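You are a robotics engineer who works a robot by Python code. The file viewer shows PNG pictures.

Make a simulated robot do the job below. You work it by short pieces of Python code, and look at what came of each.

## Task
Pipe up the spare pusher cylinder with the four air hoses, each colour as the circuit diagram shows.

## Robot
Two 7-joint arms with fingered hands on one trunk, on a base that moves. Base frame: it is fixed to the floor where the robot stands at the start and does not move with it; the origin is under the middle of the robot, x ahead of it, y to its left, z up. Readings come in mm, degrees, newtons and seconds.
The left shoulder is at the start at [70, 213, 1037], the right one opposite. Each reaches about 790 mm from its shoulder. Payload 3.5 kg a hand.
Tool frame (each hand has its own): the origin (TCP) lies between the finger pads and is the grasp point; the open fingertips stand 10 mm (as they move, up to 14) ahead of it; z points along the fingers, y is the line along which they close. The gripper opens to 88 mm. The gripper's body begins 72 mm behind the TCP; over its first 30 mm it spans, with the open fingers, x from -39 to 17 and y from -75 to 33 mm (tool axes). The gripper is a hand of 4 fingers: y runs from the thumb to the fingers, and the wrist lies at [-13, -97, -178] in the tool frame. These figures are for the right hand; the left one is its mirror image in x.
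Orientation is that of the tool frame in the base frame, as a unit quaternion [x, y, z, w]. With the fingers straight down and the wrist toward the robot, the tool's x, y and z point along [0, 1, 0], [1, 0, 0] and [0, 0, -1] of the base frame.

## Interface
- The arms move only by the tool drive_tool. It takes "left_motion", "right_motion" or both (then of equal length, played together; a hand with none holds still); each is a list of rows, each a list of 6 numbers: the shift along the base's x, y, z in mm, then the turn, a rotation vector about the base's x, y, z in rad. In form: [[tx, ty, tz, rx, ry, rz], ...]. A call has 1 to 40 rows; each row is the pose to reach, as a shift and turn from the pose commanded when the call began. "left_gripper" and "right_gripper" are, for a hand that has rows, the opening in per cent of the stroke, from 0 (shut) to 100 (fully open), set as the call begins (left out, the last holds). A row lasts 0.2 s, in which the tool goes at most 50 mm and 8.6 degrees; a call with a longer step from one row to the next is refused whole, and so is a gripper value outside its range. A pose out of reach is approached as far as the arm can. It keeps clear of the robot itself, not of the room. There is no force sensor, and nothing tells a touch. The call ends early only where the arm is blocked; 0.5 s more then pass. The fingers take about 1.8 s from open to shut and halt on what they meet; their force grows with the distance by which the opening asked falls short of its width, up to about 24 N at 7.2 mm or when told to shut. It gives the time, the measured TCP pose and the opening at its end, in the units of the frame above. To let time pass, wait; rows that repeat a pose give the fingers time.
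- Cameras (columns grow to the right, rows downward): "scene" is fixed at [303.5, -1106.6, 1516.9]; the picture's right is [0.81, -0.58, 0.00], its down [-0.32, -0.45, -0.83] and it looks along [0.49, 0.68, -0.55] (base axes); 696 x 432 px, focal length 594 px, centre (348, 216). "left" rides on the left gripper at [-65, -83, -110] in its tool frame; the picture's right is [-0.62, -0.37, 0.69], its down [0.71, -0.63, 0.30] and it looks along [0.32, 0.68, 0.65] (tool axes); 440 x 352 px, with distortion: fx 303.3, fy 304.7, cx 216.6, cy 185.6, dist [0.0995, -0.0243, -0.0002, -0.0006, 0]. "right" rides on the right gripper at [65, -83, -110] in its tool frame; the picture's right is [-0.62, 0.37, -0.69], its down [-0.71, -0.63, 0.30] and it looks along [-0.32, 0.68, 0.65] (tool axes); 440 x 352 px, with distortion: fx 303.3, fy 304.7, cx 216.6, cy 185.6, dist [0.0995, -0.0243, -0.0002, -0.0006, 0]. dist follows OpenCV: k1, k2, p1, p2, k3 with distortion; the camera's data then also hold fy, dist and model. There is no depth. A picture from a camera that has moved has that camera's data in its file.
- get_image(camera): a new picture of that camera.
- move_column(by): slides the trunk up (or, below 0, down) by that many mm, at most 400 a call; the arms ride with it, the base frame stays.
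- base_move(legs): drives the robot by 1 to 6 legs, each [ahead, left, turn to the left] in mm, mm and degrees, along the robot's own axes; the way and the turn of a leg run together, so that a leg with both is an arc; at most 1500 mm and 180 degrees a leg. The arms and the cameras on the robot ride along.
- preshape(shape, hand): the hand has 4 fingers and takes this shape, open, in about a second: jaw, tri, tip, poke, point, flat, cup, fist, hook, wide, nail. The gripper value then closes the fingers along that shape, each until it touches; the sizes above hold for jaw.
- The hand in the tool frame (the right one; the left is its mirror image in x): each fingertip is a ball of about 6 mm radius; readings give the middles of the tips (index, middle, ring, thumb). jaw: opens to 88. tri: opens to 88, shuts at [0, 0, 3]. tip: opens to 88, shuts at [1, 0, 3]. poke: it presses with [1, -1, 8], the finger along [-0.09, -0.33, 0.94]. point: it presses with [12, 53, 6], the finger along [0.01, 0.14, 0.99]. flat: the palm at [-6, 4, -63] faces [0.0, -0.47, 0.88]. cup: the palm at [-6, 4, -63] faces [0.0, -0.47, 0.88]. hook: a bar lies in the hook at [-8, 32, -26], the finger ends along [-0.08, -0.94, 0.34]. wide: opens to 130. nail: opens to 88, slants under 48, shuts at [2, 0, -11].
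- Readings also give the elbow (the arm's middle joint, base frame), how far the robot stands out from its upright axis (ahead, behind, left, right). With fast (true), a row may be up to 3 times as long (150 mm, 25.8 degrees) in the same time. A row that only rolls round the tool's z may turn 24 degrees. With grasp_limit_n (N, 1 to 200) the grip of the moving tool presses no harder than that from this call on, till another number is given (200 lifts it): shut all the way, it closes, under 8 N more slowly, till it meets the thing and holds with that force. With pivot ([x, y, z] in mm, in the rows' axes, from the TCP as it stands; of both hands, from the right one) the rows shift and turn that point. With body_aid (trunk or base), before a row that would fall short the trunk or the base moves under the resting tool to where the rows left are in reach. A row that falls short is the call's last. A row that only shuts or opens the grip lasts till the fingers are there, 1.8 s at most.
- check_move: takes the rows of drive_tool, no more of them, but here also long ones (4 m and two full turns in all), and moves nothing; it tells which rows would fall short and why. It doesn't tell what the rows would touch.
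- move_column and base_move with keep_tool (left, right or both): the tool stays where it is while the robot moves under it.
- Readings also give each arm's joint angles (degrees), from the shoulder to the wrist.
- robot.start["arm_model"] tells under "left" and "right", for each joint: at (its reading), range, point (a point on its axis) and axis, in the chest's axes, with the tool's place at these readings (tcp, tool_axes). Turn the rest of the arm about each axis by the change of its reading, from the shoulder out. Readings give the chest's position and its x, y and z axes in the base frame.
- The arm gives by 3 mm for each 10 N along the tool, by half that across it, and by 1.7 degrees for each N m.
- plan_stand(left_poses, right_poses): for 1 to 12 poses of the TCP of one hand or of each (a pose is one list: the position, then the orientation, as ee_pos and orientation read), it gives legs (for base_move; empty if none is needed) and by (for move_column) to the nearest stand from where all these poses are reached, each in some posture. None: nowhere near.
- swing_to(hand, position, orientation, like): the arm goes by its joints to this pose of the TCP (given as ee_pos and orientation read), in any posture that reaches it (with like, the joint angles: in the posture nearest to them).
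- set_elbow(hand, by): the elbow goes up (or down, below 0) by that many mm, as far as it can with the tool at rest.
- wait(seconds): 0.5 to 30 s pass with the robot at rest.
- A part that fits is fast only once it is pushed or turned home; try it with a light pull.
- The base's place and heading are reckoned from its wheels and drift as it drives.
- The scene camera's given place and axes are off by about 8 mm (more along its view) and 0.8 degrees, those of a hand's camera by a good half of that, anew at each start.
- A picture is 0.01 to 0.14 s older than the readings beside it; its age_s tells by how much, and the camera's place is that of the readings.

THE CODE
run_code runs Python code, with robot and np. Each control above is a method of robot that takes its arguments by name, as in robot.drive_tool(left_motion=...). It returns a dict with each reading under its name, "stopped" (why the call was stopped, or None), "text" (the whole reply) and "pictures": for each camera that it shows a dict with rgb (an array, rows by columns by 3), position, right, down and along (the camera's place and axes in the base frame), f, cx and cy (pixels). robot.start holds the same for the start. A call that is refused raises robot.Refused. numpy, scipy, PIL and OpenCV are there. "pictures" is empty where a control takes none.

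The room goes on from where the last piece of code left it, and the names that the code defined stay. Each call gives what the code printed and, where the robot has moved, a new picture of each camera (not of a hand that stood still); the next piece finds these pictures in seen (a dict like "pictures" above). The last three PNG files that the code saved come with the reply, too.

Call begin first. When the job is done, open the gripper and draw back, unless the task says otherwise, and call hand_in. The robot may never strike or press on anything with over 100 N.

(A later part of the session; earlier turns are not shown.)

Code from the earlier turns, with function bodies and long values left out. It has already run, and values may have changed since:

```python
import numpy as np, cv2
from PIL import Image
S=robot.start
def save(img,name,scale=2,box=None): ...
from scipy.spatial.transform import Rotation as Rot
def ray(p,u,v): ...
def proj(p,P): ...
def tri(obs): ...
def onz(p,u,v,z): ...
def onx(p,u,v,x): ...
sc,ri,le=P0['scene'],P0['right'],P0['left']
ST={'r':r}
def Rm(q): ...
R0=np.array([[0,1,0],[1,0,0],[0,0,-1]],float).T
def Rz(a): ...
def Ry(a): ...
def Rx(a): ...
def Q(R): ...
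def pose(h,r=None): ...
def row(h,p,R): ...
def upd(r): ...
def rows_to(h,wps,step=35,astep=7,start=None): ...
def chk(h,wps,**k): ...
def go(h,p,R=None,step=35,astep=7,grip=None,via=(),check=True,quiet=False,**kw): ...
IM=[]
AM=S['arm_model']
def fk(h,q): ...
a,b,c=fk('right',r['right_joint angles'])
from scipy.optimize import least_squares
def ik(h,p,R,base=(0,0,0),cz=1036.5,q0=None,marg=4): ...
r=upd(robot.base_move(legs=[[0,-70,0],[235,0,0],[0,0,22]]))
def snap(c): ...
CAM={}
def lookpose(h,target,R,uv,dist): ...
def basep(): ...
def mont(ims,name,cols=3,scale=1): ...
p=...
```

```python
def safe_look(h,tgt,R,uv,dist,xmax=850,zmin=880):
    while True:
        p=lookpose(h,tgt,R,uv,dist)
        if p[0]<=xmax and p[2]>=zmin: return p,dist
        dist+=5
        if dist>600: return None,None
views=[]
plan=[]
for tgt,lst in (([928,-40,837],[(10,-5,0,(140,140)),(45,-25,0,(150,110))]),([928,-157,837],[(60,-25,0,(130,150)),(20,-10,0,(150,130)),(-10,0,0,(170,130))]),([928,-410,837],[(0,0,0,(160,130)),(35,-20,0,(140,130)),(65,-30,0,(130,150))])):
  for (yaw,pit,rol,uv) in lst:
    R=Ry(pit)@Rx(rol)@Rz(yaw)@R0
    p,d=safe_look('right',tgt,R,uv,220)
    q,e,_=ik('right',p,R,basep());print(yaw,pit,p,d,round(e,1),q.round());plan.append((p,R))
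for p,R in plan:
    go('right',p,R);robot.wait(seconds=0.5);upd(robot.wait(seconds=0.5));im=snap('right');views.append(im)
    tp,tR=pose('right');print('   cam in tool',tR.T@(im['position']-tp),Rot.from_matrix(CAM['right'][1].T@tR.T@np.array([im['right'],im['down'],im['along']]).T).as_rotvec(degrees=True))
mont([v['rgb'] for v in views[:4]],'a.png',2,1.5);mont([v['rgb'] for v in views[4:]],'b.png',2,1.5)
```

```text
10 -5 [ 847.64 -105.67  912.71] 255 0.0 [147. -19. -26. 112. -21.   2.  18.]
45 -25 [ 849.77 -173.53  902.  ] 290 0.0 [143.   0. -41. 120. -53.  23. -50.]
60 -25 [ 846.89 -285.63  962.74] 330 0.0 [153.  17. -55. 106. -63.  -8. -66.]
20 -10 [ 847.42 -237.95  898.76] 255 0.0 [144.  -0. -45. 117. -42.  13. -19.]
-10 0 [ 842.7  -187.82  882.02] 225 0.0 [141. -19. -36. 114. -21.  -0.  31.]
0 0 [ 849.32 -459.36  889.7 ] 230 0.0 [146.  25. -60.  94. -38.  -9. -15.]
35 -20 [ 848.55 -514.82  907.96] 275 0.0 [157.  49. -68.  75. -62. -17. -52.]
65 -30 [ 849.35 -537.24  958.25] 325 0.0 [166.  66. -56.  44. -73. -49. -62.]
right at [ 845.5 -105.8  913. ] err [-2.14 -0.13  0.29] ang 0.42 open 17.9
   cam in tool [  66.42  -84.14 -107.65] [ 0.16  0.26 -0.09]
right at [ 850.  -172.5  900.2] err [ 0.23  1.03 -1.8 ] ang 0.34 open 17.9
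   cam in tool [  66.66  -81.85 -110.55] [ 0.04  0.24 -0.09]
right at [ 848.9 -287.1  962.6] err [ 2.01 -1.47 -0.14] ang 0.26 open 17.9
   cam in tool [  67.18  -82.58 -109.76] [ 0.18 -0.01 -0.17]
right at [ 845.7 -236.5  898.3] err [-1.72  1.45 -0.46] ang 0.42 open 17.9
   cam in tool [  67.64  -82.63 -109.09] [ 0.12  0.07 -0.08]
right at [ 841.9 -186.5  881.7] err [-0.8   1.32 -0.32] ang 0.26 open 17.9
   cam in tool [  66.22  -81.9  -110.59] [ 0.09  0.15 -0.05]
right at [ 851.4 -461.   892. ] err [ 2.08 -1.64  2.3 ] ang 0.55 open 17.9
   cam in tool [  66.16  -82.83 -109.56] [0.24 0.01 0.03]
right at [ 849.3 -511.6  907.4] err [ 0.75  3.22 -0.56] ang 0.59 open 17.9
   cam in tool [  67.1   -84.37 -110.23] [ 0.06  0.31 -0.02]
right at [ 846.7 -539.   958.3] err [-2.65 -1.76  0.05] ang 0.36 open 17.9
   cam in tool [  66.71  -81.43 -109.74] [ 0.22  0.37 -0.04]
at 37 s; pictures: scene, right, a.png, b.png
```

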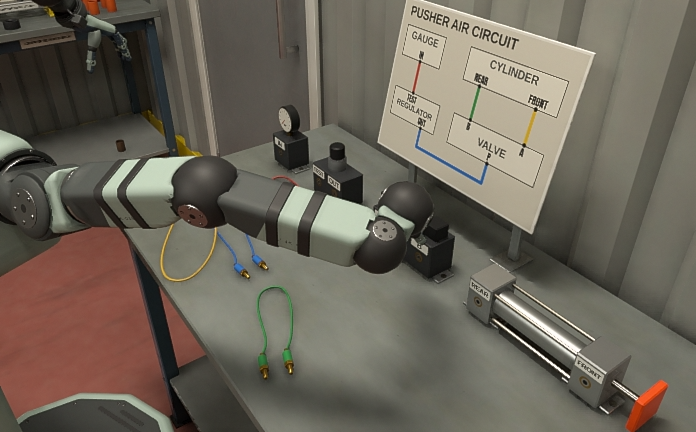

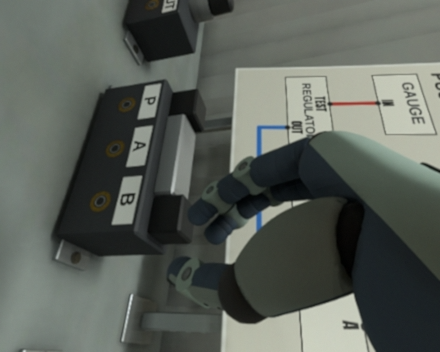

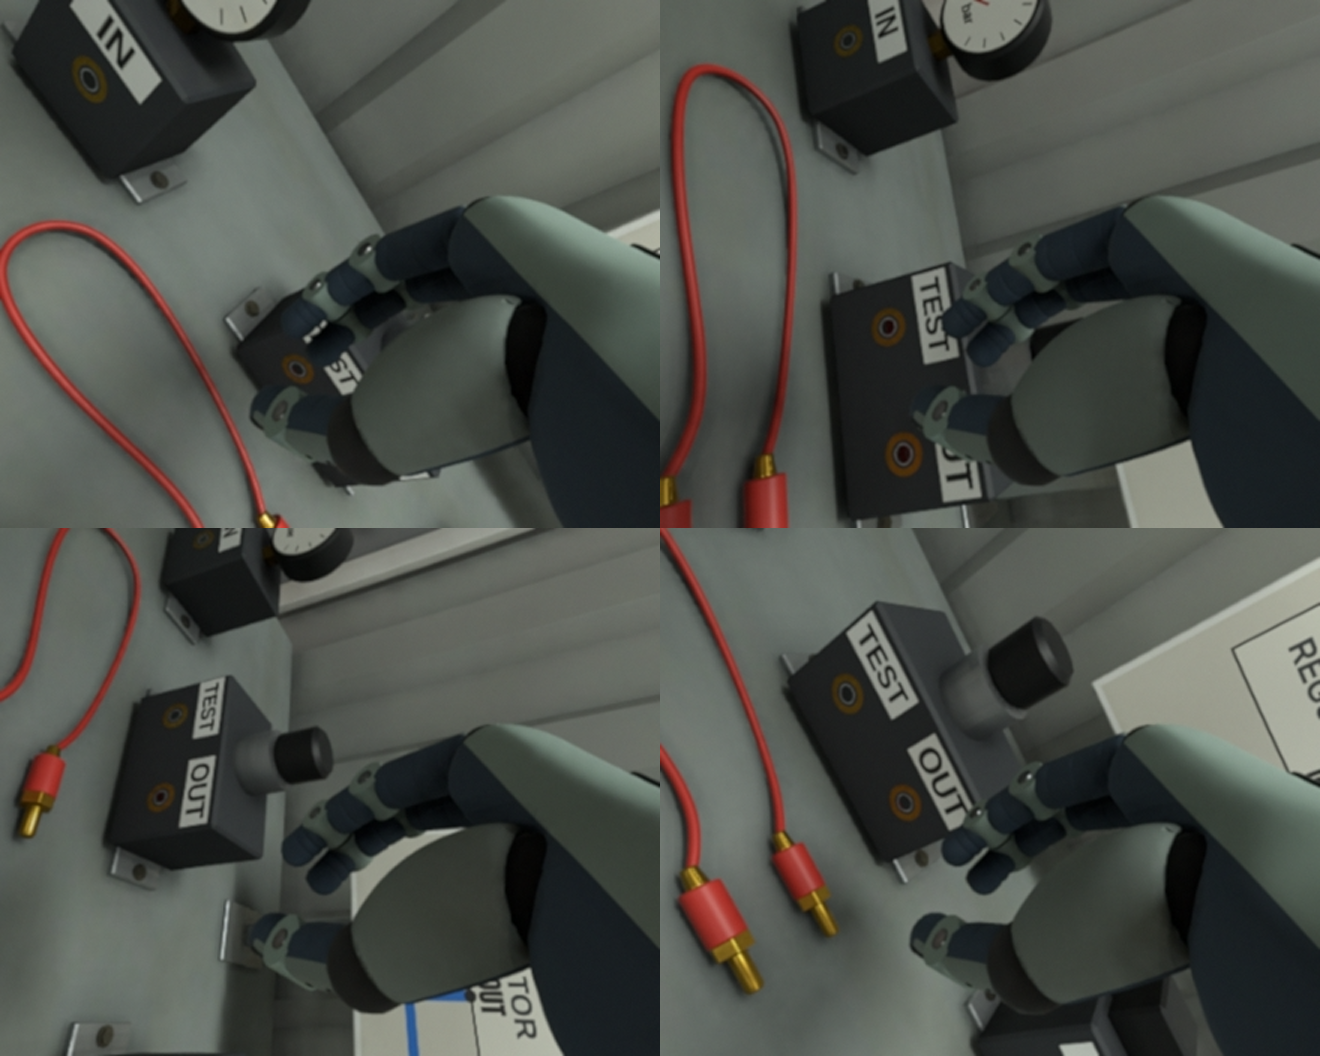

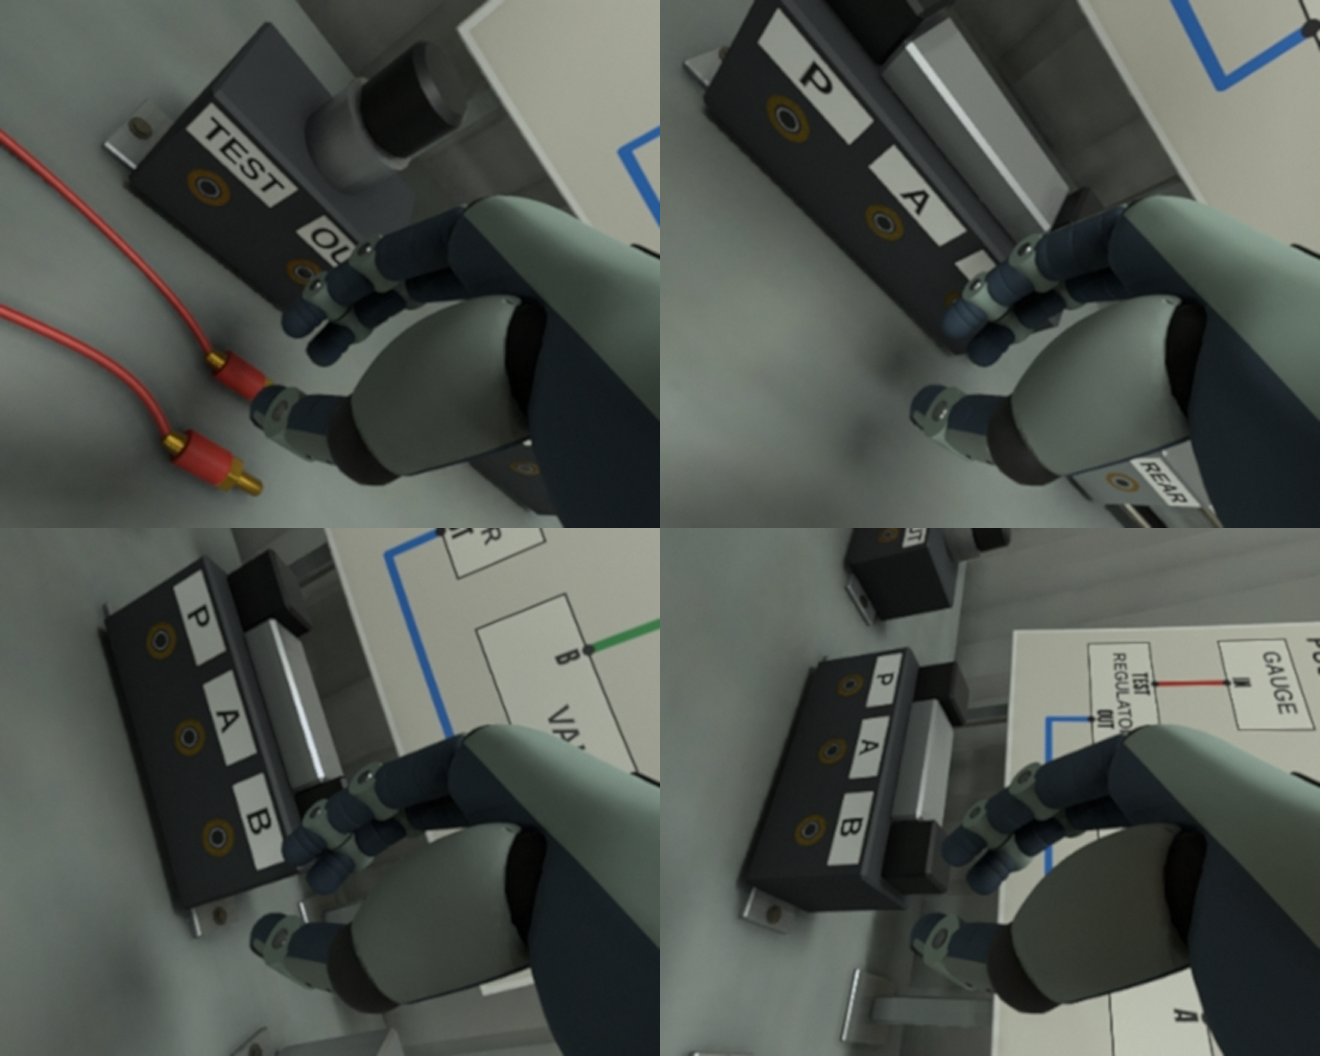

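```python
rough={0:dict(IN=(89,78),TEST=(297,368)),1:dict(IN=(188,40),TEST=(228,327),OUT=(243,454)),2:dict(TEST=(175,187),OUT=(160,269)),3:dict(TEST=(187,165),OUT=(245,275)),4:dict(TEST=(208,187)),5:dict(P=(127,119),A=(224,222),REAR=(462,483)),6:dict(P=(160,112),A=(189,209),B=(217,309)),7:dict(P=(190,157),A=(172,222),B=(149,301))}
def rect(p,c,e1,e2,h1,h2,res=0.25):
    a=np.arange(-h1,h1+1e-6,res);b=np.arange(-h2,h2+1e-6,res);A,B=np.meshgrid(a,b)
    P=np.array(c)+A[...,None]*np.array(e1)+B[...,None]*np.array(e2)
    uv=proj(p,P.reshape(-1,3)).reshape(A.shape+(2,)).astype(np.float32)
    return cv2.remap(p['rgb'],uv[...,0],uv[...,1],cv2.INTER_CUBIC),A,B
from scipy.optimize import minimize
from scipy.special import erf
def ringfit(p,uv,X=928,ro=8.0,ri=4.6):
    c=onx(p,uv[0],uv[1],X)
    for it in range(2):
        im,A,B=rect(p,c,[0,-1,0],[0,0,-1],12,12);f=im.astype(float);g=f[...,0]-f[...,2]
        def mod(x):
            rr=np.hypot(A-x[0],B-x[1]);return x[2]+x[3]*0.5*(erf((x[4]-rr)/x[6])-erf((x[5]-rr)/x[6]))
        m=np.hypot(A,B)<11.5
        s=least_squares(lambda x:(mod(x)-g)[m],[0,0,0,40,ro,ri,1.2],loss='soft_l1',f_scale=5)
        c=c+np.array([0,-s.x[0],-s.x[1]])
    im,A,B=rect(p,c,[0,-1,0],[0,0,-1],12,12)
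    return proj(p,c)[0],s.x,im
OBS=[];pat=[]
for i,d in rough.items():
    for n,(u,v) in d.items():
        uv,x,im=ringfit(views[i],(u/1.5-0.17,v/1.5-0.17));OBS.append((views[i]['id'],n,uv));pat.append(im);print(i,n,uv,x)
mont(pat,'a.png',7,1.8)
for n in ('IN','TEST','OUT','P','A','B'):
    print(n,tri([(IM[i],*uv) for i,m,uv in OBS if m==n]))
```

```text
0 IN [59.19 52.86] [-0.02  0.02 -0.54 47.85 10.51  6.79  1.52]
0 TEST [197.78 245.48] [ 0.   -0.    4.14 30.02 36.63  6.1   1.07]
1 IN [124.85  26.74] [-0.01 -0.   -0.35 40.93 10.28  6.55  1.92]
1 TEST [151.46 217.47] [ 0.    0.    8.84 28.04 40.03  6.35  0.7 ]
1 OUT [161.81 302.2 ] [ 0.    0.   11.22 34.79 41.73  6.42  0.67]
2 TEST [116.19 124.3 ] [-0.   -0.    0.96 24.38 84.37  5.65  1.32]
2 OUT [106.7  179.09] [ 0.15 -0.23  7.9  34.07 10.4   6.54  1.41]
3 TEST [124.39 110.29] [-0.01  0.01 -0.5  54.21 10.45  6.68  1.66]
3 OUT [162.82 182.69] [-0.   -0.    3.34 40.1  35.08  6.11  1.05]
4 TEST [138.62 124.94] [-0.01  0.01  0.08 49.8  10.61  6.77  1.6 ]
5 P [84.87 79.25] [-0.01 -0.01 -0.31 46.98 10.63  6.9   1.46]
5 A [149.01 148.12] [-0.    0.02 -0.31 48.97 10.6   6.86  1.71]
5 REAR [307.74 321.27] [-0.    0.   -0.04 24.84 34.9   5.69  1.5 ]
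6 P [106.83  74.73] [ 0.01 -0.01 -1.07 42.69 10.46  6.6   1.71]
6 A [125.78 139.15] [-0.   -0.   -1.18 43.98 10.39  6.61  1.68]
6 B [144.71 205.91] [ 0.   -0.   -1.21 47.21 10.38  6.66  1.62]
7 P [126.29 104.09] [-0.01  0.01 -0.79 39.55 10.43  6.34  2.46]
7 A [114.49 148.15] [ 0.01 -0.02 -1.02 45.45 10.23  6.67  2.3 ]
7 B [ 99.76 200.85] [ 0.02 -0.03 -0.97 44.95 10.45  6.58  1.86]
IN (array([912.8 ,  34.86, 835.91]), [0.22, 0.22])
TEST (array([ 911.57, -137.73,  835.72]), [0.43, 1.19, 2.19, 1.13, 1.87])
OUT (array([ 909.9 , -198.92,  836.16]), [1.27, 1.42, 1.41])
P (array([ 912.65, -360.63,  834.97]), [0.84, 0.34, 0.53])
A (array([ 912.23, -417.1 ,  835.09]), [0.76, 0.31, 0.45])
B (array([ 911.52, -473.31,  834.99]), [0.0, 0.0])
at 37 s; pictures: a.png
```

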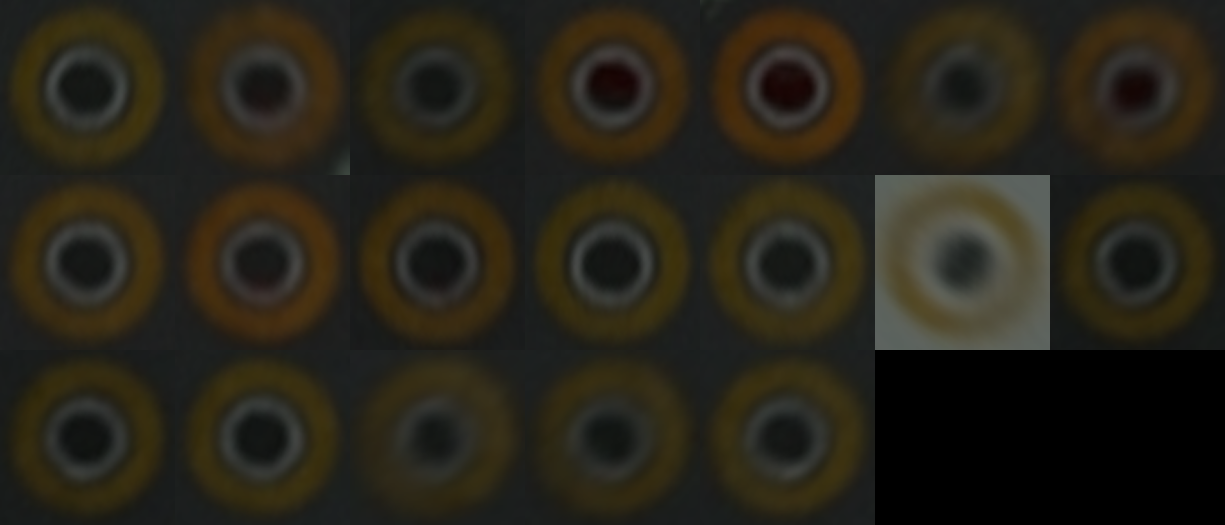

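```python
def ringfit(p,uv,X=912,rmax=11.5,mask=None):
    c=onx(p,uv[0],uv[1],X)
    im,A,B=rect(p,c,[0,-1,0],[0,0,-1],15,15,0.3);f=im.astype(float).reshape(-1,3)
    f=np.c_[f@[.3,.59,.11]*1.5,(f[:,0]-f[:,2])*0.6]
    A=A.ravel();B=B.ravel();kn=np.arange(0,13.1,0.8)
    m=np.hypot(A,B)<rmax
    if mask is not None: m&=mask(A,B)
    def res(x):
        rr=np.hypot(A[m]-x[0],B[m]-x[1]);D=np.maximum(0,1-np.abs(rr[:,None]-kn)/0.8)
        co=np.linalg.lstsq(D,f[m],rcond=None)[0];return (D@co-f[m]).ravel()
    s=least_squares(res,[0,0],diff_step=None,x_scale=1,loss='soft_l1',f_scale=4)
    c=c+np.array([0,-s.x[0],-s.x[1]])
    return proj(p,c)[0],s.x,np.sqrt(np.mean(s.fun**2))
O2=[]
for i,n,uv in OBS:
    u2,x,e=ringfit(IM[i],uv);O2.append((i,n,u2));print(i,n,u2-uv,round(e,1))
OBS=O2
ims=[]
for i in range(8):
    c=[912,-165,845] if 0<i<5 else ([912,35,845] if i==0 else [912,-417,845])
    ims.append(rect(IM[i],c,[0,-1,0],[0,0,-1],100,55,0.35)[0])
mont(ims,'a.png',2)
```

```text
0 IN [-0.03  0.01] 3.1
0 TEST [0.17 0.26] 2.9
1 IN [ 0.03 -0.08] 2.1
1 TEST [0.19 0.08] 2.6
1 OUT [0.09 0.11] 3.0
2 TEST [0.18 0.33] 3.5
2 OUT [ 0.01 -0.03] 3.6
3 TEST [-0.05 -0.01] 2.7
3 OUT [0.01 0.11] 2.7
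4 TEST [-0.06  0.04] 2.3
5 P [-0.12  0.09] 3.3
5 A [-0.04  0.11] 3.0
5 REAR [0.03 0.01] 3.8
6 P [-0.03 -0.06] 2.4
6 A [-0.06 -0.04] 2.5
6 B [-0.06 -0.02] 2.3
7 P [0.1  0.04] 3.2
7 A [ 0.08 -0.  ] 2.7
7 B [-0.01 -0.  ] 2.7
at 37 s; pictures: a.png
```

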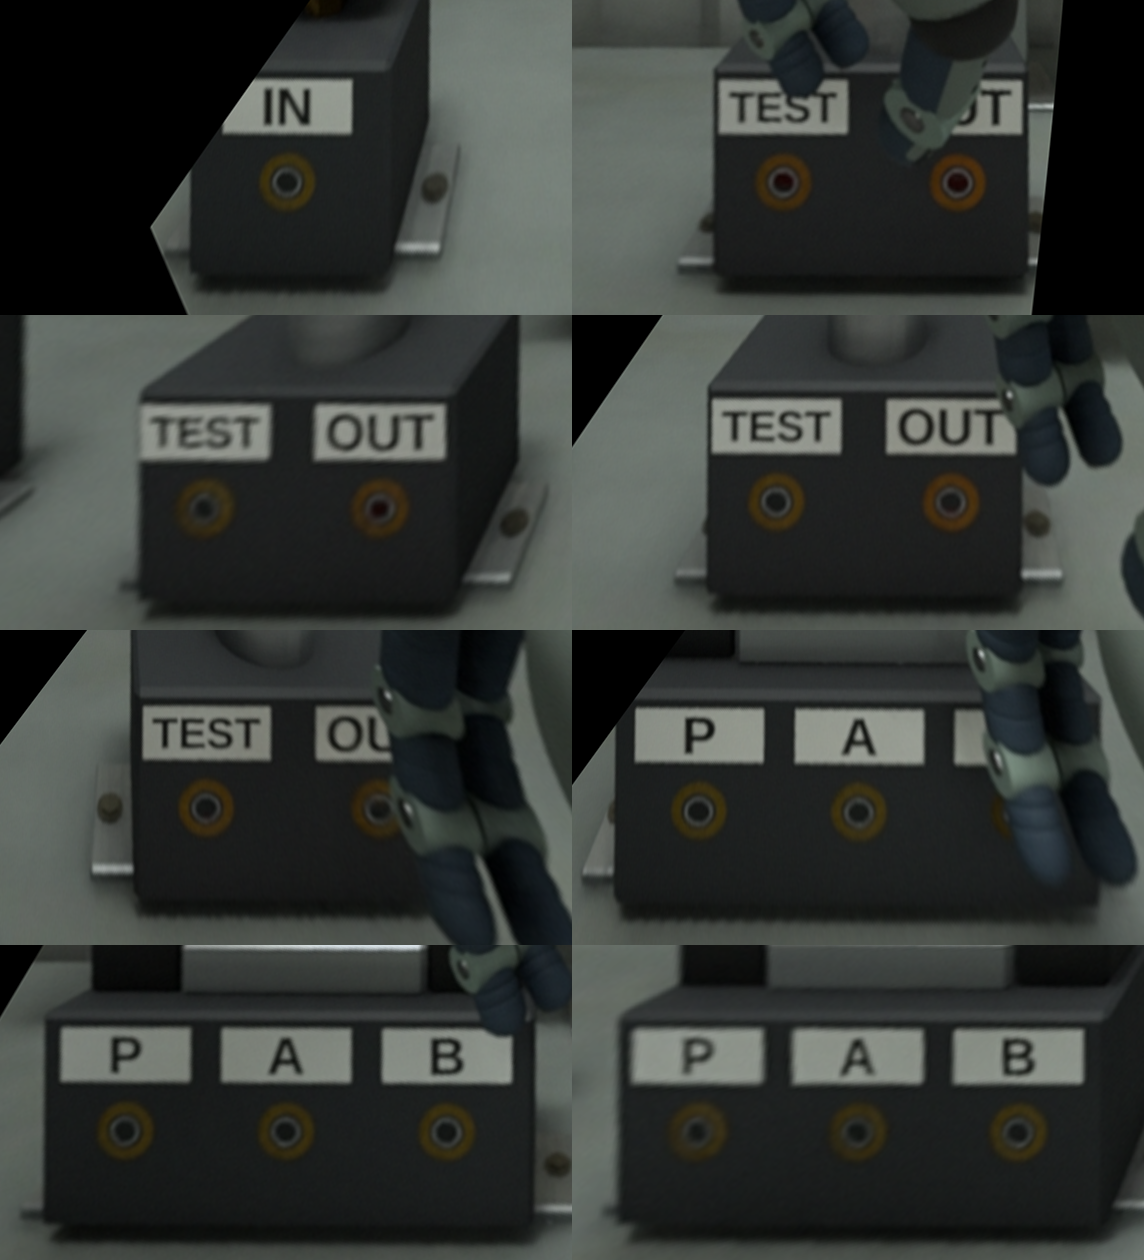

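```python
from scipy.ndimage import map_coordinates
def lum(p):
    if 'L' not in p: p['L']=(p['rgb'].astype(float)@[.3,.59,.11])
    return p['L']
def samp(p,P):
    uv=proj(p,P.reshape(-1,3));return map_coordinates(lum(p),[uv[:,1],uv[:,0]],order=1,cval=np.nan).reshape(P.shape[:-1])
def label_corners(p,uvport,X=912):
    c=onx(p,uvport[0],uvport[1],X);out={}
    for sy in(1,-1):
        for sz in(1,-1):
            k=c+[0,sy*22.6,26.2+sz*9.5];ok=True;d=[]
            for ax,s,oax,os_ in((1,sy,2,sz),(2,sz,1,sy)):
                t=np.arange(-2.2,2.21,0.1);es=[]
                al=np.arange(2,8,1.0)
                for a in al:
                    P=np.tile(k,(len(t),1));P[:,ax]+=s*t;P[:,oax]-=os_*a
                    v=samp(p,P)
                    if np.isnan(v).any() or v.max()-v.min()<45 or v[:8].mean()<v[-8:].mean()+40: ok=False;break
                    h=(v[:12].max()+v[-12:].min())/2;j=np.where((v[:-1]>=h)&(v[1:]<h))[0]
                    if len(j)!=1: ok=False;break
                    j=j[0];es.append(t[j]+0.1*(v[j]-h)/(v[j]-v[j+1]))
                if not ok or np.std(es)>0.2: ok=False;break
                d.append(s*np.mean(es))
            if ok: out[(sy,sz)]=proj(p,k+[0,d[0],d[1]])[0]
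    return out
LOBS=[]
for i,n,uv in OBS:
    if n=='REAR':continue
    for k,u in label_corners(IM[i],uv).items(): LOBS.append((i,n+str(k),u))
print(len(LOBS))
def campose(p,src):
    if src=='pic':
        Rc=np.array([p['right'],p['down'],p['along']]).T;U,_,V=np.linalg.svd(Rc);return np.array(p['position'],float),U@V
    c,Rc=NOM[p['cam']];return p['tp']+p['tR']@c,p['tR']@Rc
def orth(M):
    U,_,V=np.linalg.svd(M);return U@V
NOM={'right':(np.array([65,-83,-110.]),orth(CAM['right'][1])),'left':(np.array([-65,-83,-110.]),orth(CAM['left'][1]))}
def withpose(p,c,Rc):
    q=dict(p);q['position']=c;q['right'],q['down'],q['along']=Rc.T;return q
def ba(obs,src,sp=0.7,sr=0.12,spx=0.25):
    names=sorted({n for i,n,u in obs if sum(m==n for _,m,_ in obs)>=2});obs=[o for o in obs if o[1] in names]
    ids=sorted({i for i,_,_ in obs});L0=np.array([tri([(IM[i],*u) for i,m,u in obs if m==n])[0] for n in names])
    cp={i:campose(IM[i],src) for i in ids}
    def unpack(x): return x[:6],x[6:6+6*len(ids)].reshape(-1,6),x[6+6*len(ids):].reshape(-1,3)
    def f(x):
        m,d,L=unpack(x);out=[m[:3]/4,m[3:]/0.45]
        for k,i in enumerate(ids):
            c,Rc=cp[i];c=c+Rc@m[:3]+d[k,:3];Rc=Rot.from_rotvec(d[k,3:],degrees=True).as_matrix()@Rc@Rot.from_rotvec(m[3:],degrees=True).as_matrix()
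            oo=[(names.index(n),u) for j,n,u in obs if j==i]
            out.append(((proj(withpose(IM[i],c,Rc),L[[a for a,_ in oo]])-np.array([u for _,u in oo]))/spx).ravel())
            out+= [d[k,:3]/sp,d[k,3:]/sr]
        return np.concatenate(out)
    s=least_squares(f,np.r_[np.zeros(6+6*len(ids)),L0.ravel()],loss='soft_l1',f_scale=2)
    m,d,L=unpack(s.x);cov=np.linalg.inv(s.jac.T@s.jac)
    return m,d,dict(zip(names,L)),s.cost,np.sqrt(np.diag(cov))[:6]
for src in('pic','read'):
    m,d,L,c,sd=ba(OBS+LOBS,src);print(src,'cost',c,'mount',m,sd);print(d);print({k:v for k,v in L.items() if '(' not in k})
```

```text
59
pic cost 5.438378802219425 mount [ 1.36  0.7   1.83 -0.06  0.28  0.08] [2.9  1.35 2.37 0.28 0.21 0.27]
[[ 0.12 -0.02  0.14  0.   -0.02 -0.  ]
 [-0.09  0.22 -0.62 -0.02  0.06  0.03]
 [ 0.21  0.12  0.22  0.03 -0.05 -0.  ]
 [ 0.02 -0.28  0.58 -0.01 -0.05 -0.02]
 [-0.26 -0.05 -0.33  0.02  0.05 -0.02]
 [-0.07 -0.02  0.12 -0.03 -0.01  0.03]
 [ 0.21  0.2   0.21  0.01 -0.04  0.01]
 [-0.14 -0.18 -0.34 -0.01  0.05 -0.04]]
{'A': array([ 911.31, -419.75,  839.28]), 'B': array([ 911.1 , -474.91,  838.99]), 'IN': array([912.89,  31.07, 838.74]), 'OUT': array([ 911.53, -200.07,  838.53]), 'P': array([ 911.48, -364.62,  839.55]), 'TEST': array([ 911.83, -139.91,  838.63])}
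read cost 6.494414918728699 mount [ 1.27 -0.84  1.81 -0.15  0.17  0.17] [2.92 1.36 2.38 0.29 0.21 0.27]
[[-0.41  0.14 -0.35  0.    0.05  0.01]
 [ 0.18  0.17  0.19  0.02 -0.02  0.  ]
 [-0.13 -0.14 -0.24 -0.03  0.03  0.  ]
 [-0.11  0.15 -0.06  0.01  0.01  0.02]
 [ 0.47 -0.34  0.46 -0.02 -0.06 -0.03]
 [ 0.09  0.25 -0.2  -0.   -0.    0.04]
 [-0.38 -0.78 -0.01 -0.03  0.02 -0.03]
 [ 0.28  0.46  0.21  0.07 -0.03 -0.02]]
{'A': array([ 912.6 , -420.16,  837.74]), 'B': array([ 912.67, -475.44,  837.18]), 'IN': array([915.73,  33.02, 837.21]), 'OUT': array([ 912.49, -200.96,  837.51]), 'P': array([ 913.23, -364.5 ,  837.73]), 'TEST': array([ 913.33, -140.33,  837.43])}
at 37 s; pictures: none, as the robot has not moved
```

```python
CMD={}
def go(h,p,R=None,step=35,astep=7,grip=None,via=(),check=True,quiet=False,hold=0,**kw):
    st=CMD.get(h) or pose(h)
    if R is None: R=st[1]
    rows=rows_to(h,list(via)+[(p,R)],step,astep,start=st)
    rows+= [rows[-1]]*hold
    assert len(rows)<=40,len(rows)
    if check:
        c=robot.check_move(**{h+'_motion':rows})['text']
        if not c.startswith('every row is in reach'):
            print('NOT MOVED:',c[:600]);raise RuntimeError('reach')
    a={h+'_motion':rows}
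    if grip is not None:a[h+'_gripper']=grip
    r=upd(robot.drive_tool(**a,**kw))
    CMD[h]=(np.array(p,float),R.copy())
    if r.get('stopped'): CMD.pop(h)
    p1,R1=pose(h)
    if not quiet: print(h,'at',p1,'err',p1-np.array(p),'ang',Rot.from_matrix(R1@R.T).as_rotvec(degrees=True),'open',r[h+'_opening'])
    return r
vs=[]
go('right',[760,-380,980],Rz(20)@R0)
for tgt,yaw,pit,uv,dist in [([670,-270,805],20,10,(120,150),230),([640,-90,805],10,15,(130,130),230),([640,-90,805],60,10,(110,170),220),([750,65,805],40,10,(110,170),230)]:
    R=Ry(pit)@Rz(yaw)@R0
    p,d=safe_look('right',tgt,R,uv,dist,zmin=870);print(p,d)
    go('right',p,R,hold=2);vs.append(snap('right'))
mont([v['rgb'] for v in vs],'a.png',2,1.6)
```

```text
right at [ 759.4 -377.7  980.6] err [-0.6  2.3  0.6] ang [-0.2  -0.28  0.2 ] open 17.9
[ 650.64 -342.96  882.97] 230
right at [ 651.7 -341.4  885.2] err [1.06 1.56 2.23] ang [-0.08 -0.13  0.2 ] open 17.9
[ 603.17 -163.86  881.28] 230
NOT MOVED: right hand would fall short: row 2, 3, 4, 5, 6, 7, 8 (row 2: joint 4 at its end (1 is at the shoulder); short by 28.0 mm and 2.0 degrees; the last pose is in reach with the trunk moved by -150.0 mm; with body_aid the robot looks for a place from which the rows are in reach)
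right fingertips at the last pose, as now bent (base frame): [[615.0, -153.0, 874.0], [617.0, -167.0, 875.0], [614.0, -184.0, 927.0], [588.0, -166.0, 884.0]]
Traceback (most recent call last):
  File "code13", line 26, in <module>
    go('right',p,R,hold=2);vs.append(snap('right'))
    ~~^^^^^^^^^^^^^^^^^^^^
  File "code13", line 12, in go
    print('NOT MOVED:',c[:600]);raise RuntimeError('reach')
                                ^^^^^^^^^^^^^^^^^^^^^^^^^^^
RuntimeError: reach
at 40 s; pictures: scene, right
```

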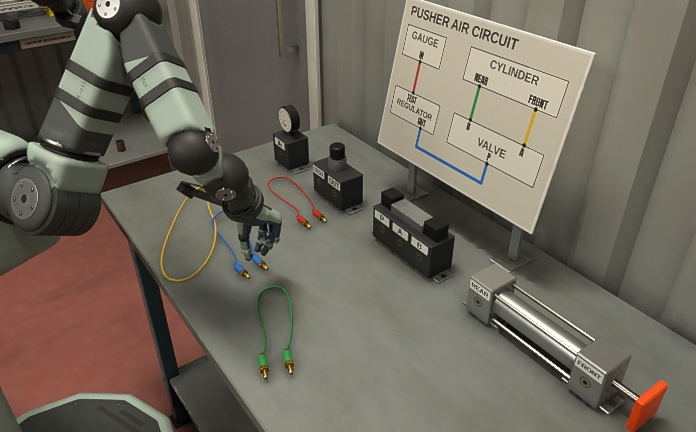

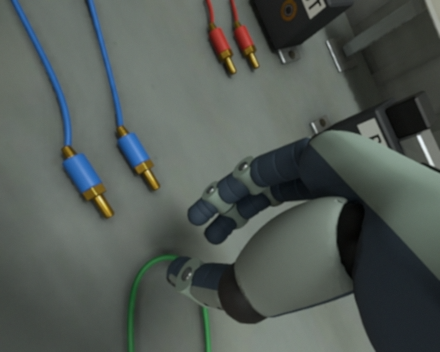

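```python
for tgt,yaw,pit,uv,dist in [([640,-90,805],75,15,(110,170),220),([750,65,805],55,10,(110,170),230)]:
    R=Ry(pit)@Rz(yaw)@R0
    p,d=safe_look('right',tgt,R,uv,dist,zmin=870);print(p,d)
    try:
        go('right',p,R,hold=2);vs.append(snap('right'))
    except RuntimeError: pass
go('right',[720,-400,960],Rz(40)@R0)
print(robot.preshape(shape='tri',hand='left')['left_fingertips'])
R=Rz(-40)@R0
p,d=safe_look('left',[640,-90,805],R,(320,140),230,zmin=880);print(p,d)
go('left',p,R,hold=2,grip=20);vs.append(snap('left'))
mont([v['rgb'] for v in vs],'a.png',2,1.6)
```

```text
[ 698.65 -145.19  873.95] 230
right at [ 699.9 -142.8  872.4] err [ 1.25  2.39 -1.55] ang [-0.09  0.08  0.06] open 17.9
[781.52  -0.14 882.48] 230
right at [780.8   0.7 881.1] err [-0.72  0.84 -1.38] ang [-0.02  0.12  0.42] open 17.9
right at [ 720.2 -399.4  959.2] err [ 0.2  0.6 -0.8] ang [-0.21  0.1   0.31] open 17.9
[[-6.7, 49.1, 2.2], [7.0, 49.7, 2.5], [20.5, -7.4, -41.9], [0.0, -50.1, 1.3]]
[635.69  -2.11 881.75] 235
left at [635.4  -0.8 880.6] err [-0.29  1.31 -1.15] ang [-0.1  -0.05  0.16] open 16.6
at 52 s; pictures: scene, right, left, a.png
```

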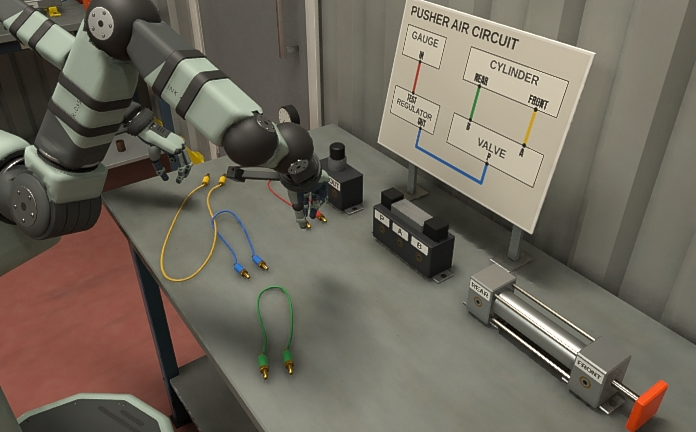

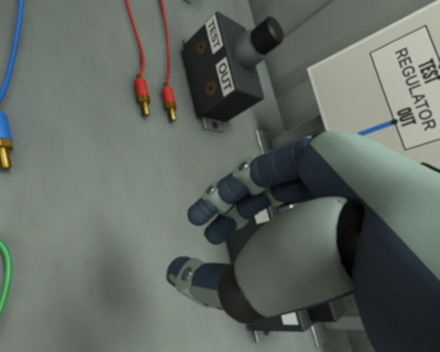

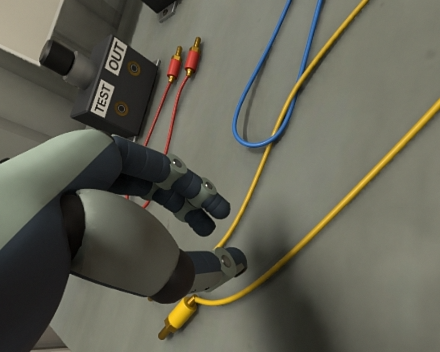

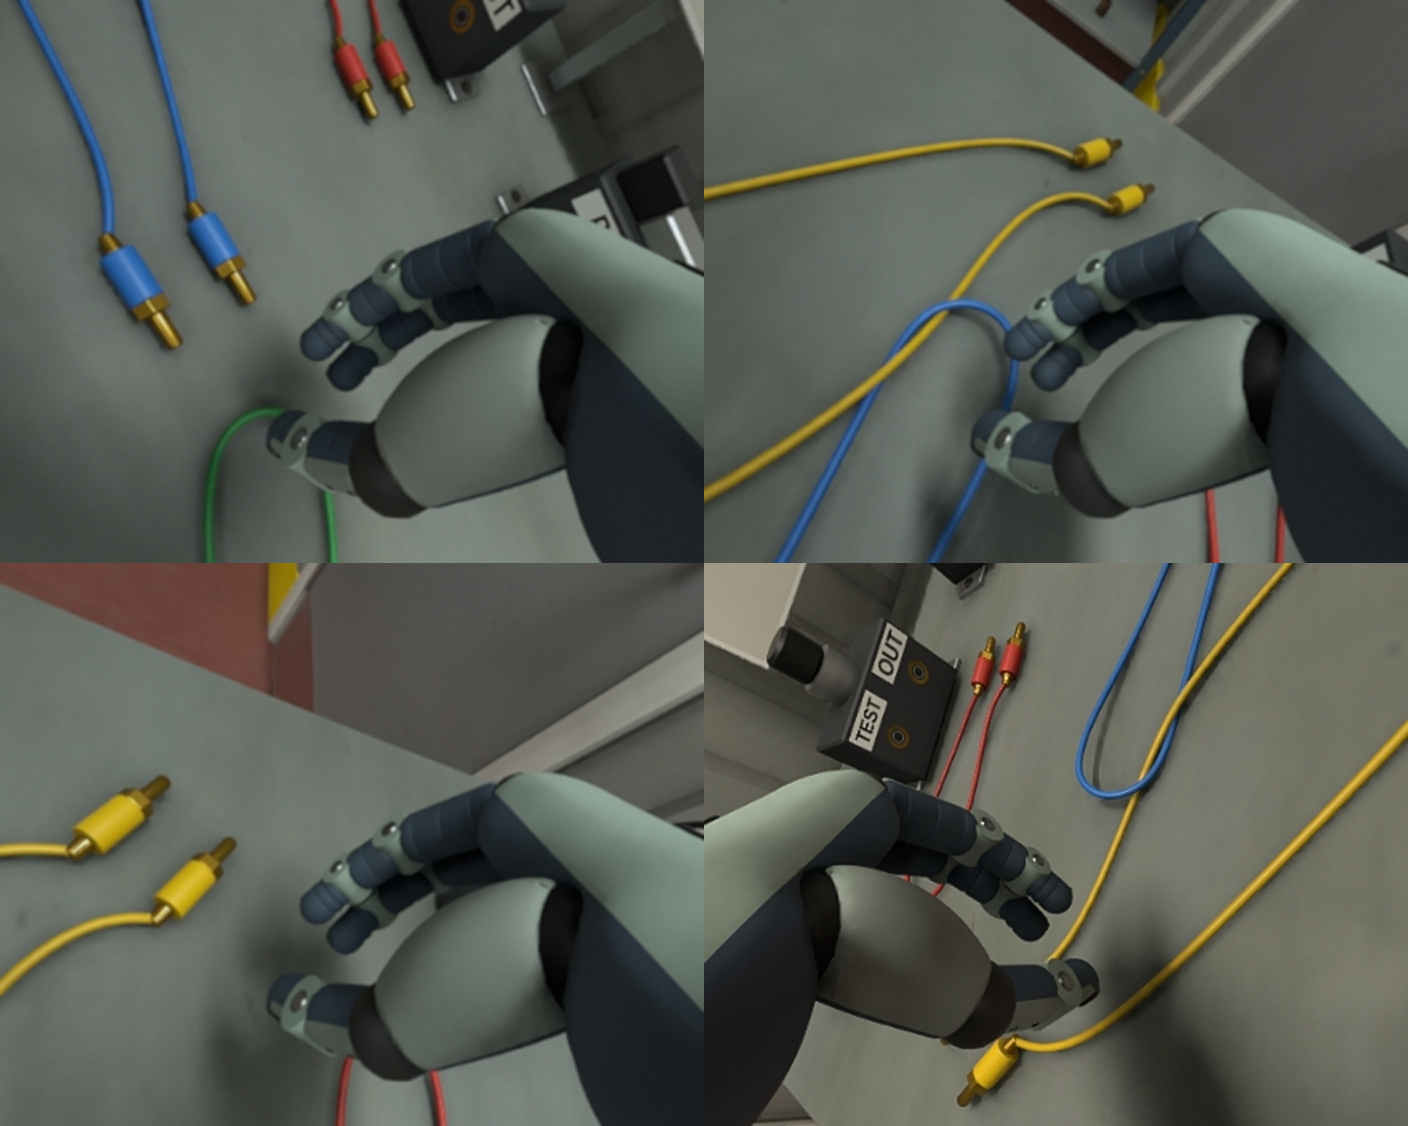

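```python
print([(v['id'],v['cam']) for v in vs])
def top(p,c,z,h=60,res=0.25):
    # image right = -y, image down = -x
    im=rect(p,[c[0],c[1],z],[0,-1,0],[-1,0,0],h,h,res)[0].copy()
    n=im.shape[0]
    for k in range(-h,h+1,10):
        j=int((k+h)/res); 
        for l in range(-h,h+1,10):
            i=int((l+h)/res); cv2.circle(im,(j,i),1,(255,255,255) if (k or l) else (255,0,255),-1)
    return im
mont([top(IM[3],[845,-215],808),top(IM[2],[845,-215],808),top(IM[4],[845,-215],808),top(vs[0],[845,-215],808),top(vs[0],[665,-280],808),top(vs[2],[750,60],808)],'a.png',3)
save(IM[3]['rgb'],'b.png',6,(0,190,140,330))
```

```text
[(8, 'right'), (9, 'right'), (10, 'right'), (11, 'left')]
at 52 s; pictures: a.png, b.png
```

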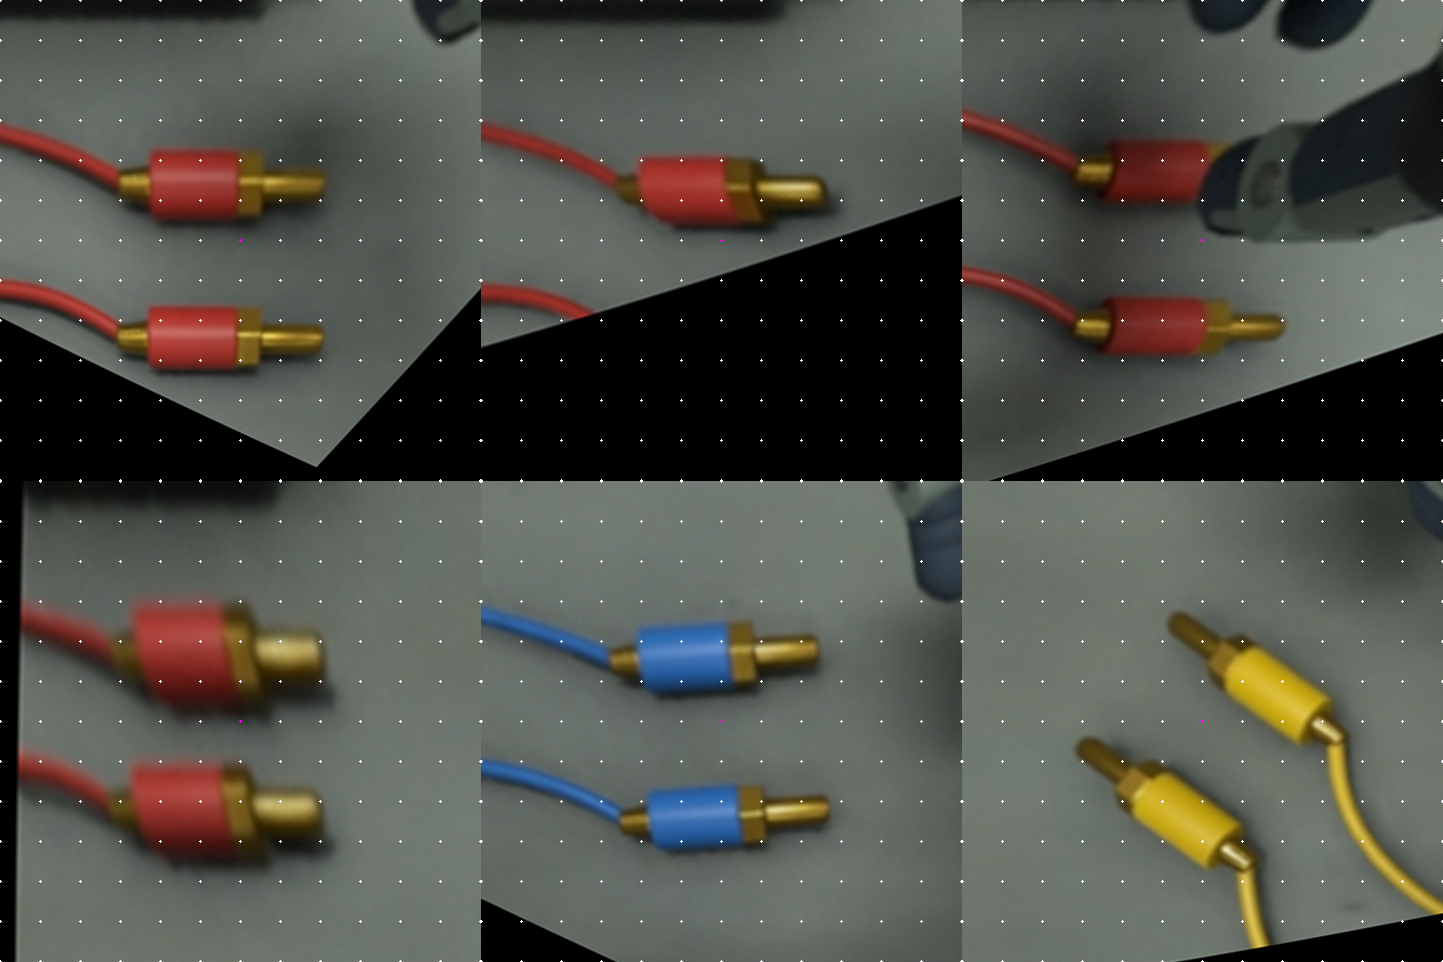

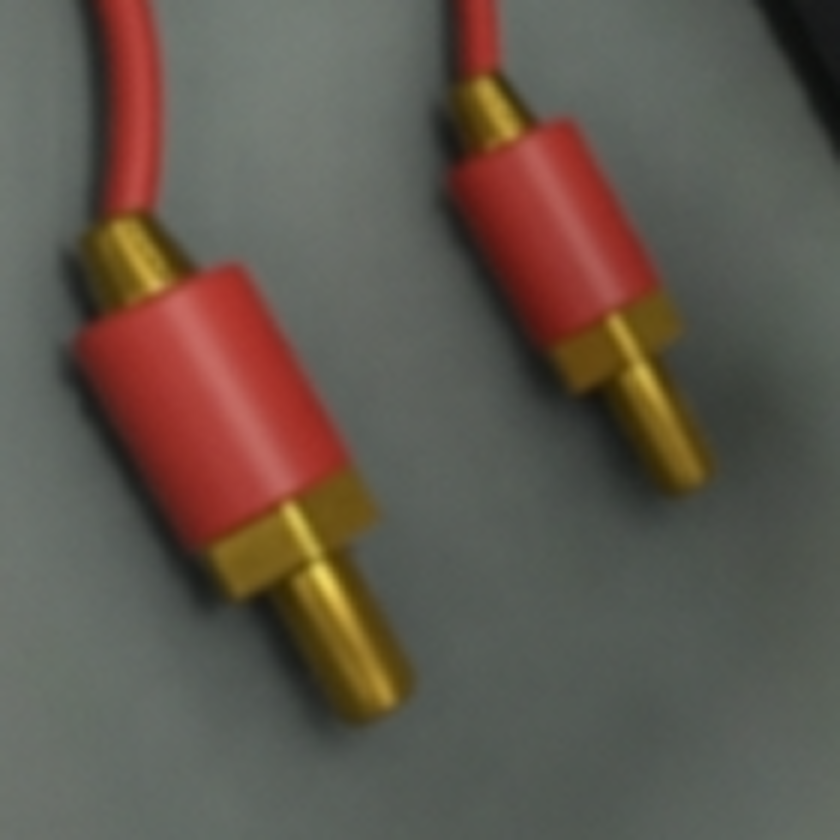

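```python
SPH=np.array([[0,0,-8,22],[-8,20,-42,33],[0,-35,-45,25],[-10,-20,-90,48],[-13,-65,-135,45],[-13,-97,-178,50],[65,-83,-110,28],[35,-100,-150,25]],float)
def spheres(h,p,R):
    s=SPH.copy()
    if h=='left': s[:,0]*=-1
    return np.c_[np.array(p)+s[:,:3]@R.T,s[:,3]]
BOX=[([911,-2,790],[975,66,877]),([925,5,870],[965,60,945]),([911,-226,790],[975,-114,877]),([920,-192,870],[965,-148,930]),([911,-506,790],[975,-333,902]),([911,-960,790],[975,-600,880]),([1030,-620,790],[1200,-150,1250]),([500,-1200,700],[1200,190,801])]
def envclear(s):
    m=1e9
    for lo,hi in BOX:
        d=np.linalg.norm(np.maximum(0,np.maximum(np.array(lo)-s[:,:3],s[:,:3]-np.array(hi))),axis=1)-s[:,3];m=min(m,d.min())
    return m
def pairclear(a,b): return (np.linalg.norm(a[:,None,:3]-b[None,:,:3],axis=2)-a[:,None,3]-b[None,:,3]).min()
def obs_pose(h,T,az,el,d,uv,roll):
    c,Rc=CAM[h];Rc=orth(Rc);v=np.array([(uv[0]-216.6)/303.3,(uv[1]-185.6)/304.7,1]);v/=np.linalg.norm(v);vt=Rc@v
    u=np.array([np.cos(np.radians(el))*np.cos(np.radians(az)),np.cos(np.radians(el))*np.sin(np.radians(az)),np.sin(np.radians(el))])
    R=Rot.align_vectors([-u,[0,0,-1]],[vt,[0,0,1]],weights=[1e4,1])[0].as_matrix()
    R=Rot.from_rotvec(-u*np.radians(roll)).as_matrix()@R
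    return np.array(T)+u*d-R@c,R
def find_obs(h,T,az,el,ds,other=None,uvs=None,rolls=(-60,-40,-20,0,20,40,60),n=4,mc=15,mo=25):
    uvs=uvs or ([(330,140),(300,90),(240,80),(360,200),(350,90)] if h=='left' else [(110,140),(140,90),(200,80),(80,200)])
    out=[];q0=ST['r'][h+'_joint angles']
    for d in ds:
        for uv in uvs:
            for ro in rolls:
                p,R=obs_pose(h,T,az,el,d,uv,ro);s=spheres(h,p,R);ec=envclear(s);oc=pairclear(s,other) if other is not None else 99
                if ec<mc or oc<mo: continue
                q,e,pts=ik(h,p,R,basep(),ST['r']['chest position'][2],q0,marg=7)
                if e<1 and pts[3:,2].min()>880: out.append((d+0.3*np.abs(q-q0).sum()/3,d,uv,ro,round(ec),round(oc),p,R,q.round()))
        if len(out)>=n: break
    out.sort(key=lambda x:x[0])
    for o in out[:n]: print(o[1:7],o[8])
    return out
pr=np.array([720,-230,890.]);Rr=R0
o=find_obs('left',pr+[0,0,25],100,15,(200,230,260,290),spheres('right',pr,Rr))
o2=find_obs('left',[905,31,838],120,30,(160,190,220,250,280,310),spheres('right',[870,31,838],Rz(90)@R0))
o3=find_obs('left',[905,-140,838],120,30,(160,190,220,250,280,310),spheres('right',[870,-140,838],Rz(90)@R0))
```

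```text
(200, (350, 90), -40, 49, 68, array([ 754.52, -133.02,  866.8 ])) [ 93.  -5.  67.  61.   1. -33. -40.]
(200, (350, 90), -60, 35, 66, array([ 727.42, -134.33,  854.07])) [ 90.  -2.  70.  66.   5. -33. -25.]
(200, (330, 140), -60, 56, 49, array([ 741.45, -149.  ,  875.31])) [ 86.  -4.  73.  61.  -1. -35. -34.]
(200, (350, 90), -20, 71, 65, array([ 775.95, -134.91,  887.66])) [ 95.  -7.  68.  59.  -2. -32. -55.]
(250, (300, 90), 60, 34, 28, array([917.11, 127.06, 941.25])) [ 102.   -3.   45.   29.  -14.  -49. -117.]
(250, (350, 90), 60, 45, 41, array([918.67, 126.99, 953.84])) [  98.   -3.   56.   23.  -10.  -54. -118.]
(280, (240, 80), 60, 57, 50, array([908.07, 160.26, 941.24])) [ 111.   -2.   31.   41.  -16.  -41. -115.]
(280, (350, 90), 60, 75, 67, array([905.68, 149.49, 968.84])) [ 102.    3.   52.   31.  -16.  -51. -114.]
(250, (350, 90), 60, 26, 41, array([918.67, -44.01, 953.84])) [ 101.  -16.   66.   31.    7.  -35. -125.]
(280, (350, 90), 60, 24, 67, array([905.68, -21.51, 968.84])) [ 109.  -12.   45.   41.  -17.  -31. -100.]
(280, (300, 90), 60, 19, 54, array([904.12, -21.44, 956.25])) [ 112.  -15.   41.   42.  -13.  -32. -105.]
(280, (330, 140), 60, 45, 48, array([886.15, -42.05, 961.1 ])) [ 108.  -14.   46.   38.  -18.  -41. -109.]
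at 52 s; pictures: none, as the robot has not moved
```

```python
pr=np.array([740,-250,900.])
go('right',pr,R0,grip=16,hold=2)
p,R=obs_pose('left',pr+[0,0,25],98,12,210,(330,120),-35);print(p,envclear(spheres('left',p,R)),pairclear(spheres('left',p,R),spheres('right',pr,R0)))
go('left',p,R,via=[([650,-20,920],pose('left')[1])],hold=3)
a=snap('left');print(ST['r']['right_fingertips'],ST['r']['right_opening'])
def toolview(p,h,e1,e2,c=(0,0,-25),hh=(70,60),res=0.2,tips=True):
    tp,tR=pose(h);im=rect(p,tp+tR@np.array(c),tR@np.array(e1),tR@np.array(e2),hh[0],hh[1],res)[0].copy()
    for k in range(-hh[0],hh[0]+1,10):
        for l in range(-hh[1],hh[1]+1,10): cv2.circle(im,(int((k+hh[0])/res),int((l+hh[1])/res)),1,(255,255,0),-1)
    if tips:
        for t in ST['r'][h+'_fingertips']:
            uv=proj(p,tp+tR@np.array(t))[0];o,d=ray(p,*uv);n=np.cross(tR@np.array(e1),tR@np.array(e2));c0=tp+tR@np.array(c)
            X=o+d*((c0-o)@n)/(d@n)-c0
            cv2.circle(im,(int((X@(tR@np.array(e1))+hh[0])/res),int((X@(tR@np.array(e2))+hh[1])/res)),int(6/res),(255,0,255),1)
    return im
Image.fromarray(toolview(a,'right',[0,-1,0],[0,0,1],c=(0,0,-30))).save('a.png')
```

```text
right at [ 740.7 -250.4  900.4] err [ 0.7 -0.4  0.4] ang [-0.16 -0.16  0.32] open 13.8
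[ 782.99 -158.43  893.23] 74.92055640520206 61.51304555883412
left at [ 783.  -154.7  893.6] err [0.01 3.73 0.37] ang [0.18 0.09 0.11] open 16.6
[[7.0, 12.3, 3.0], [-7.0, 12.6, 2.7], [-21.3, -6.2, -47.3], [0.4, -13.4, 3.6]] 13.8
at 58 s; pictures: scene, right, left, a.png
```

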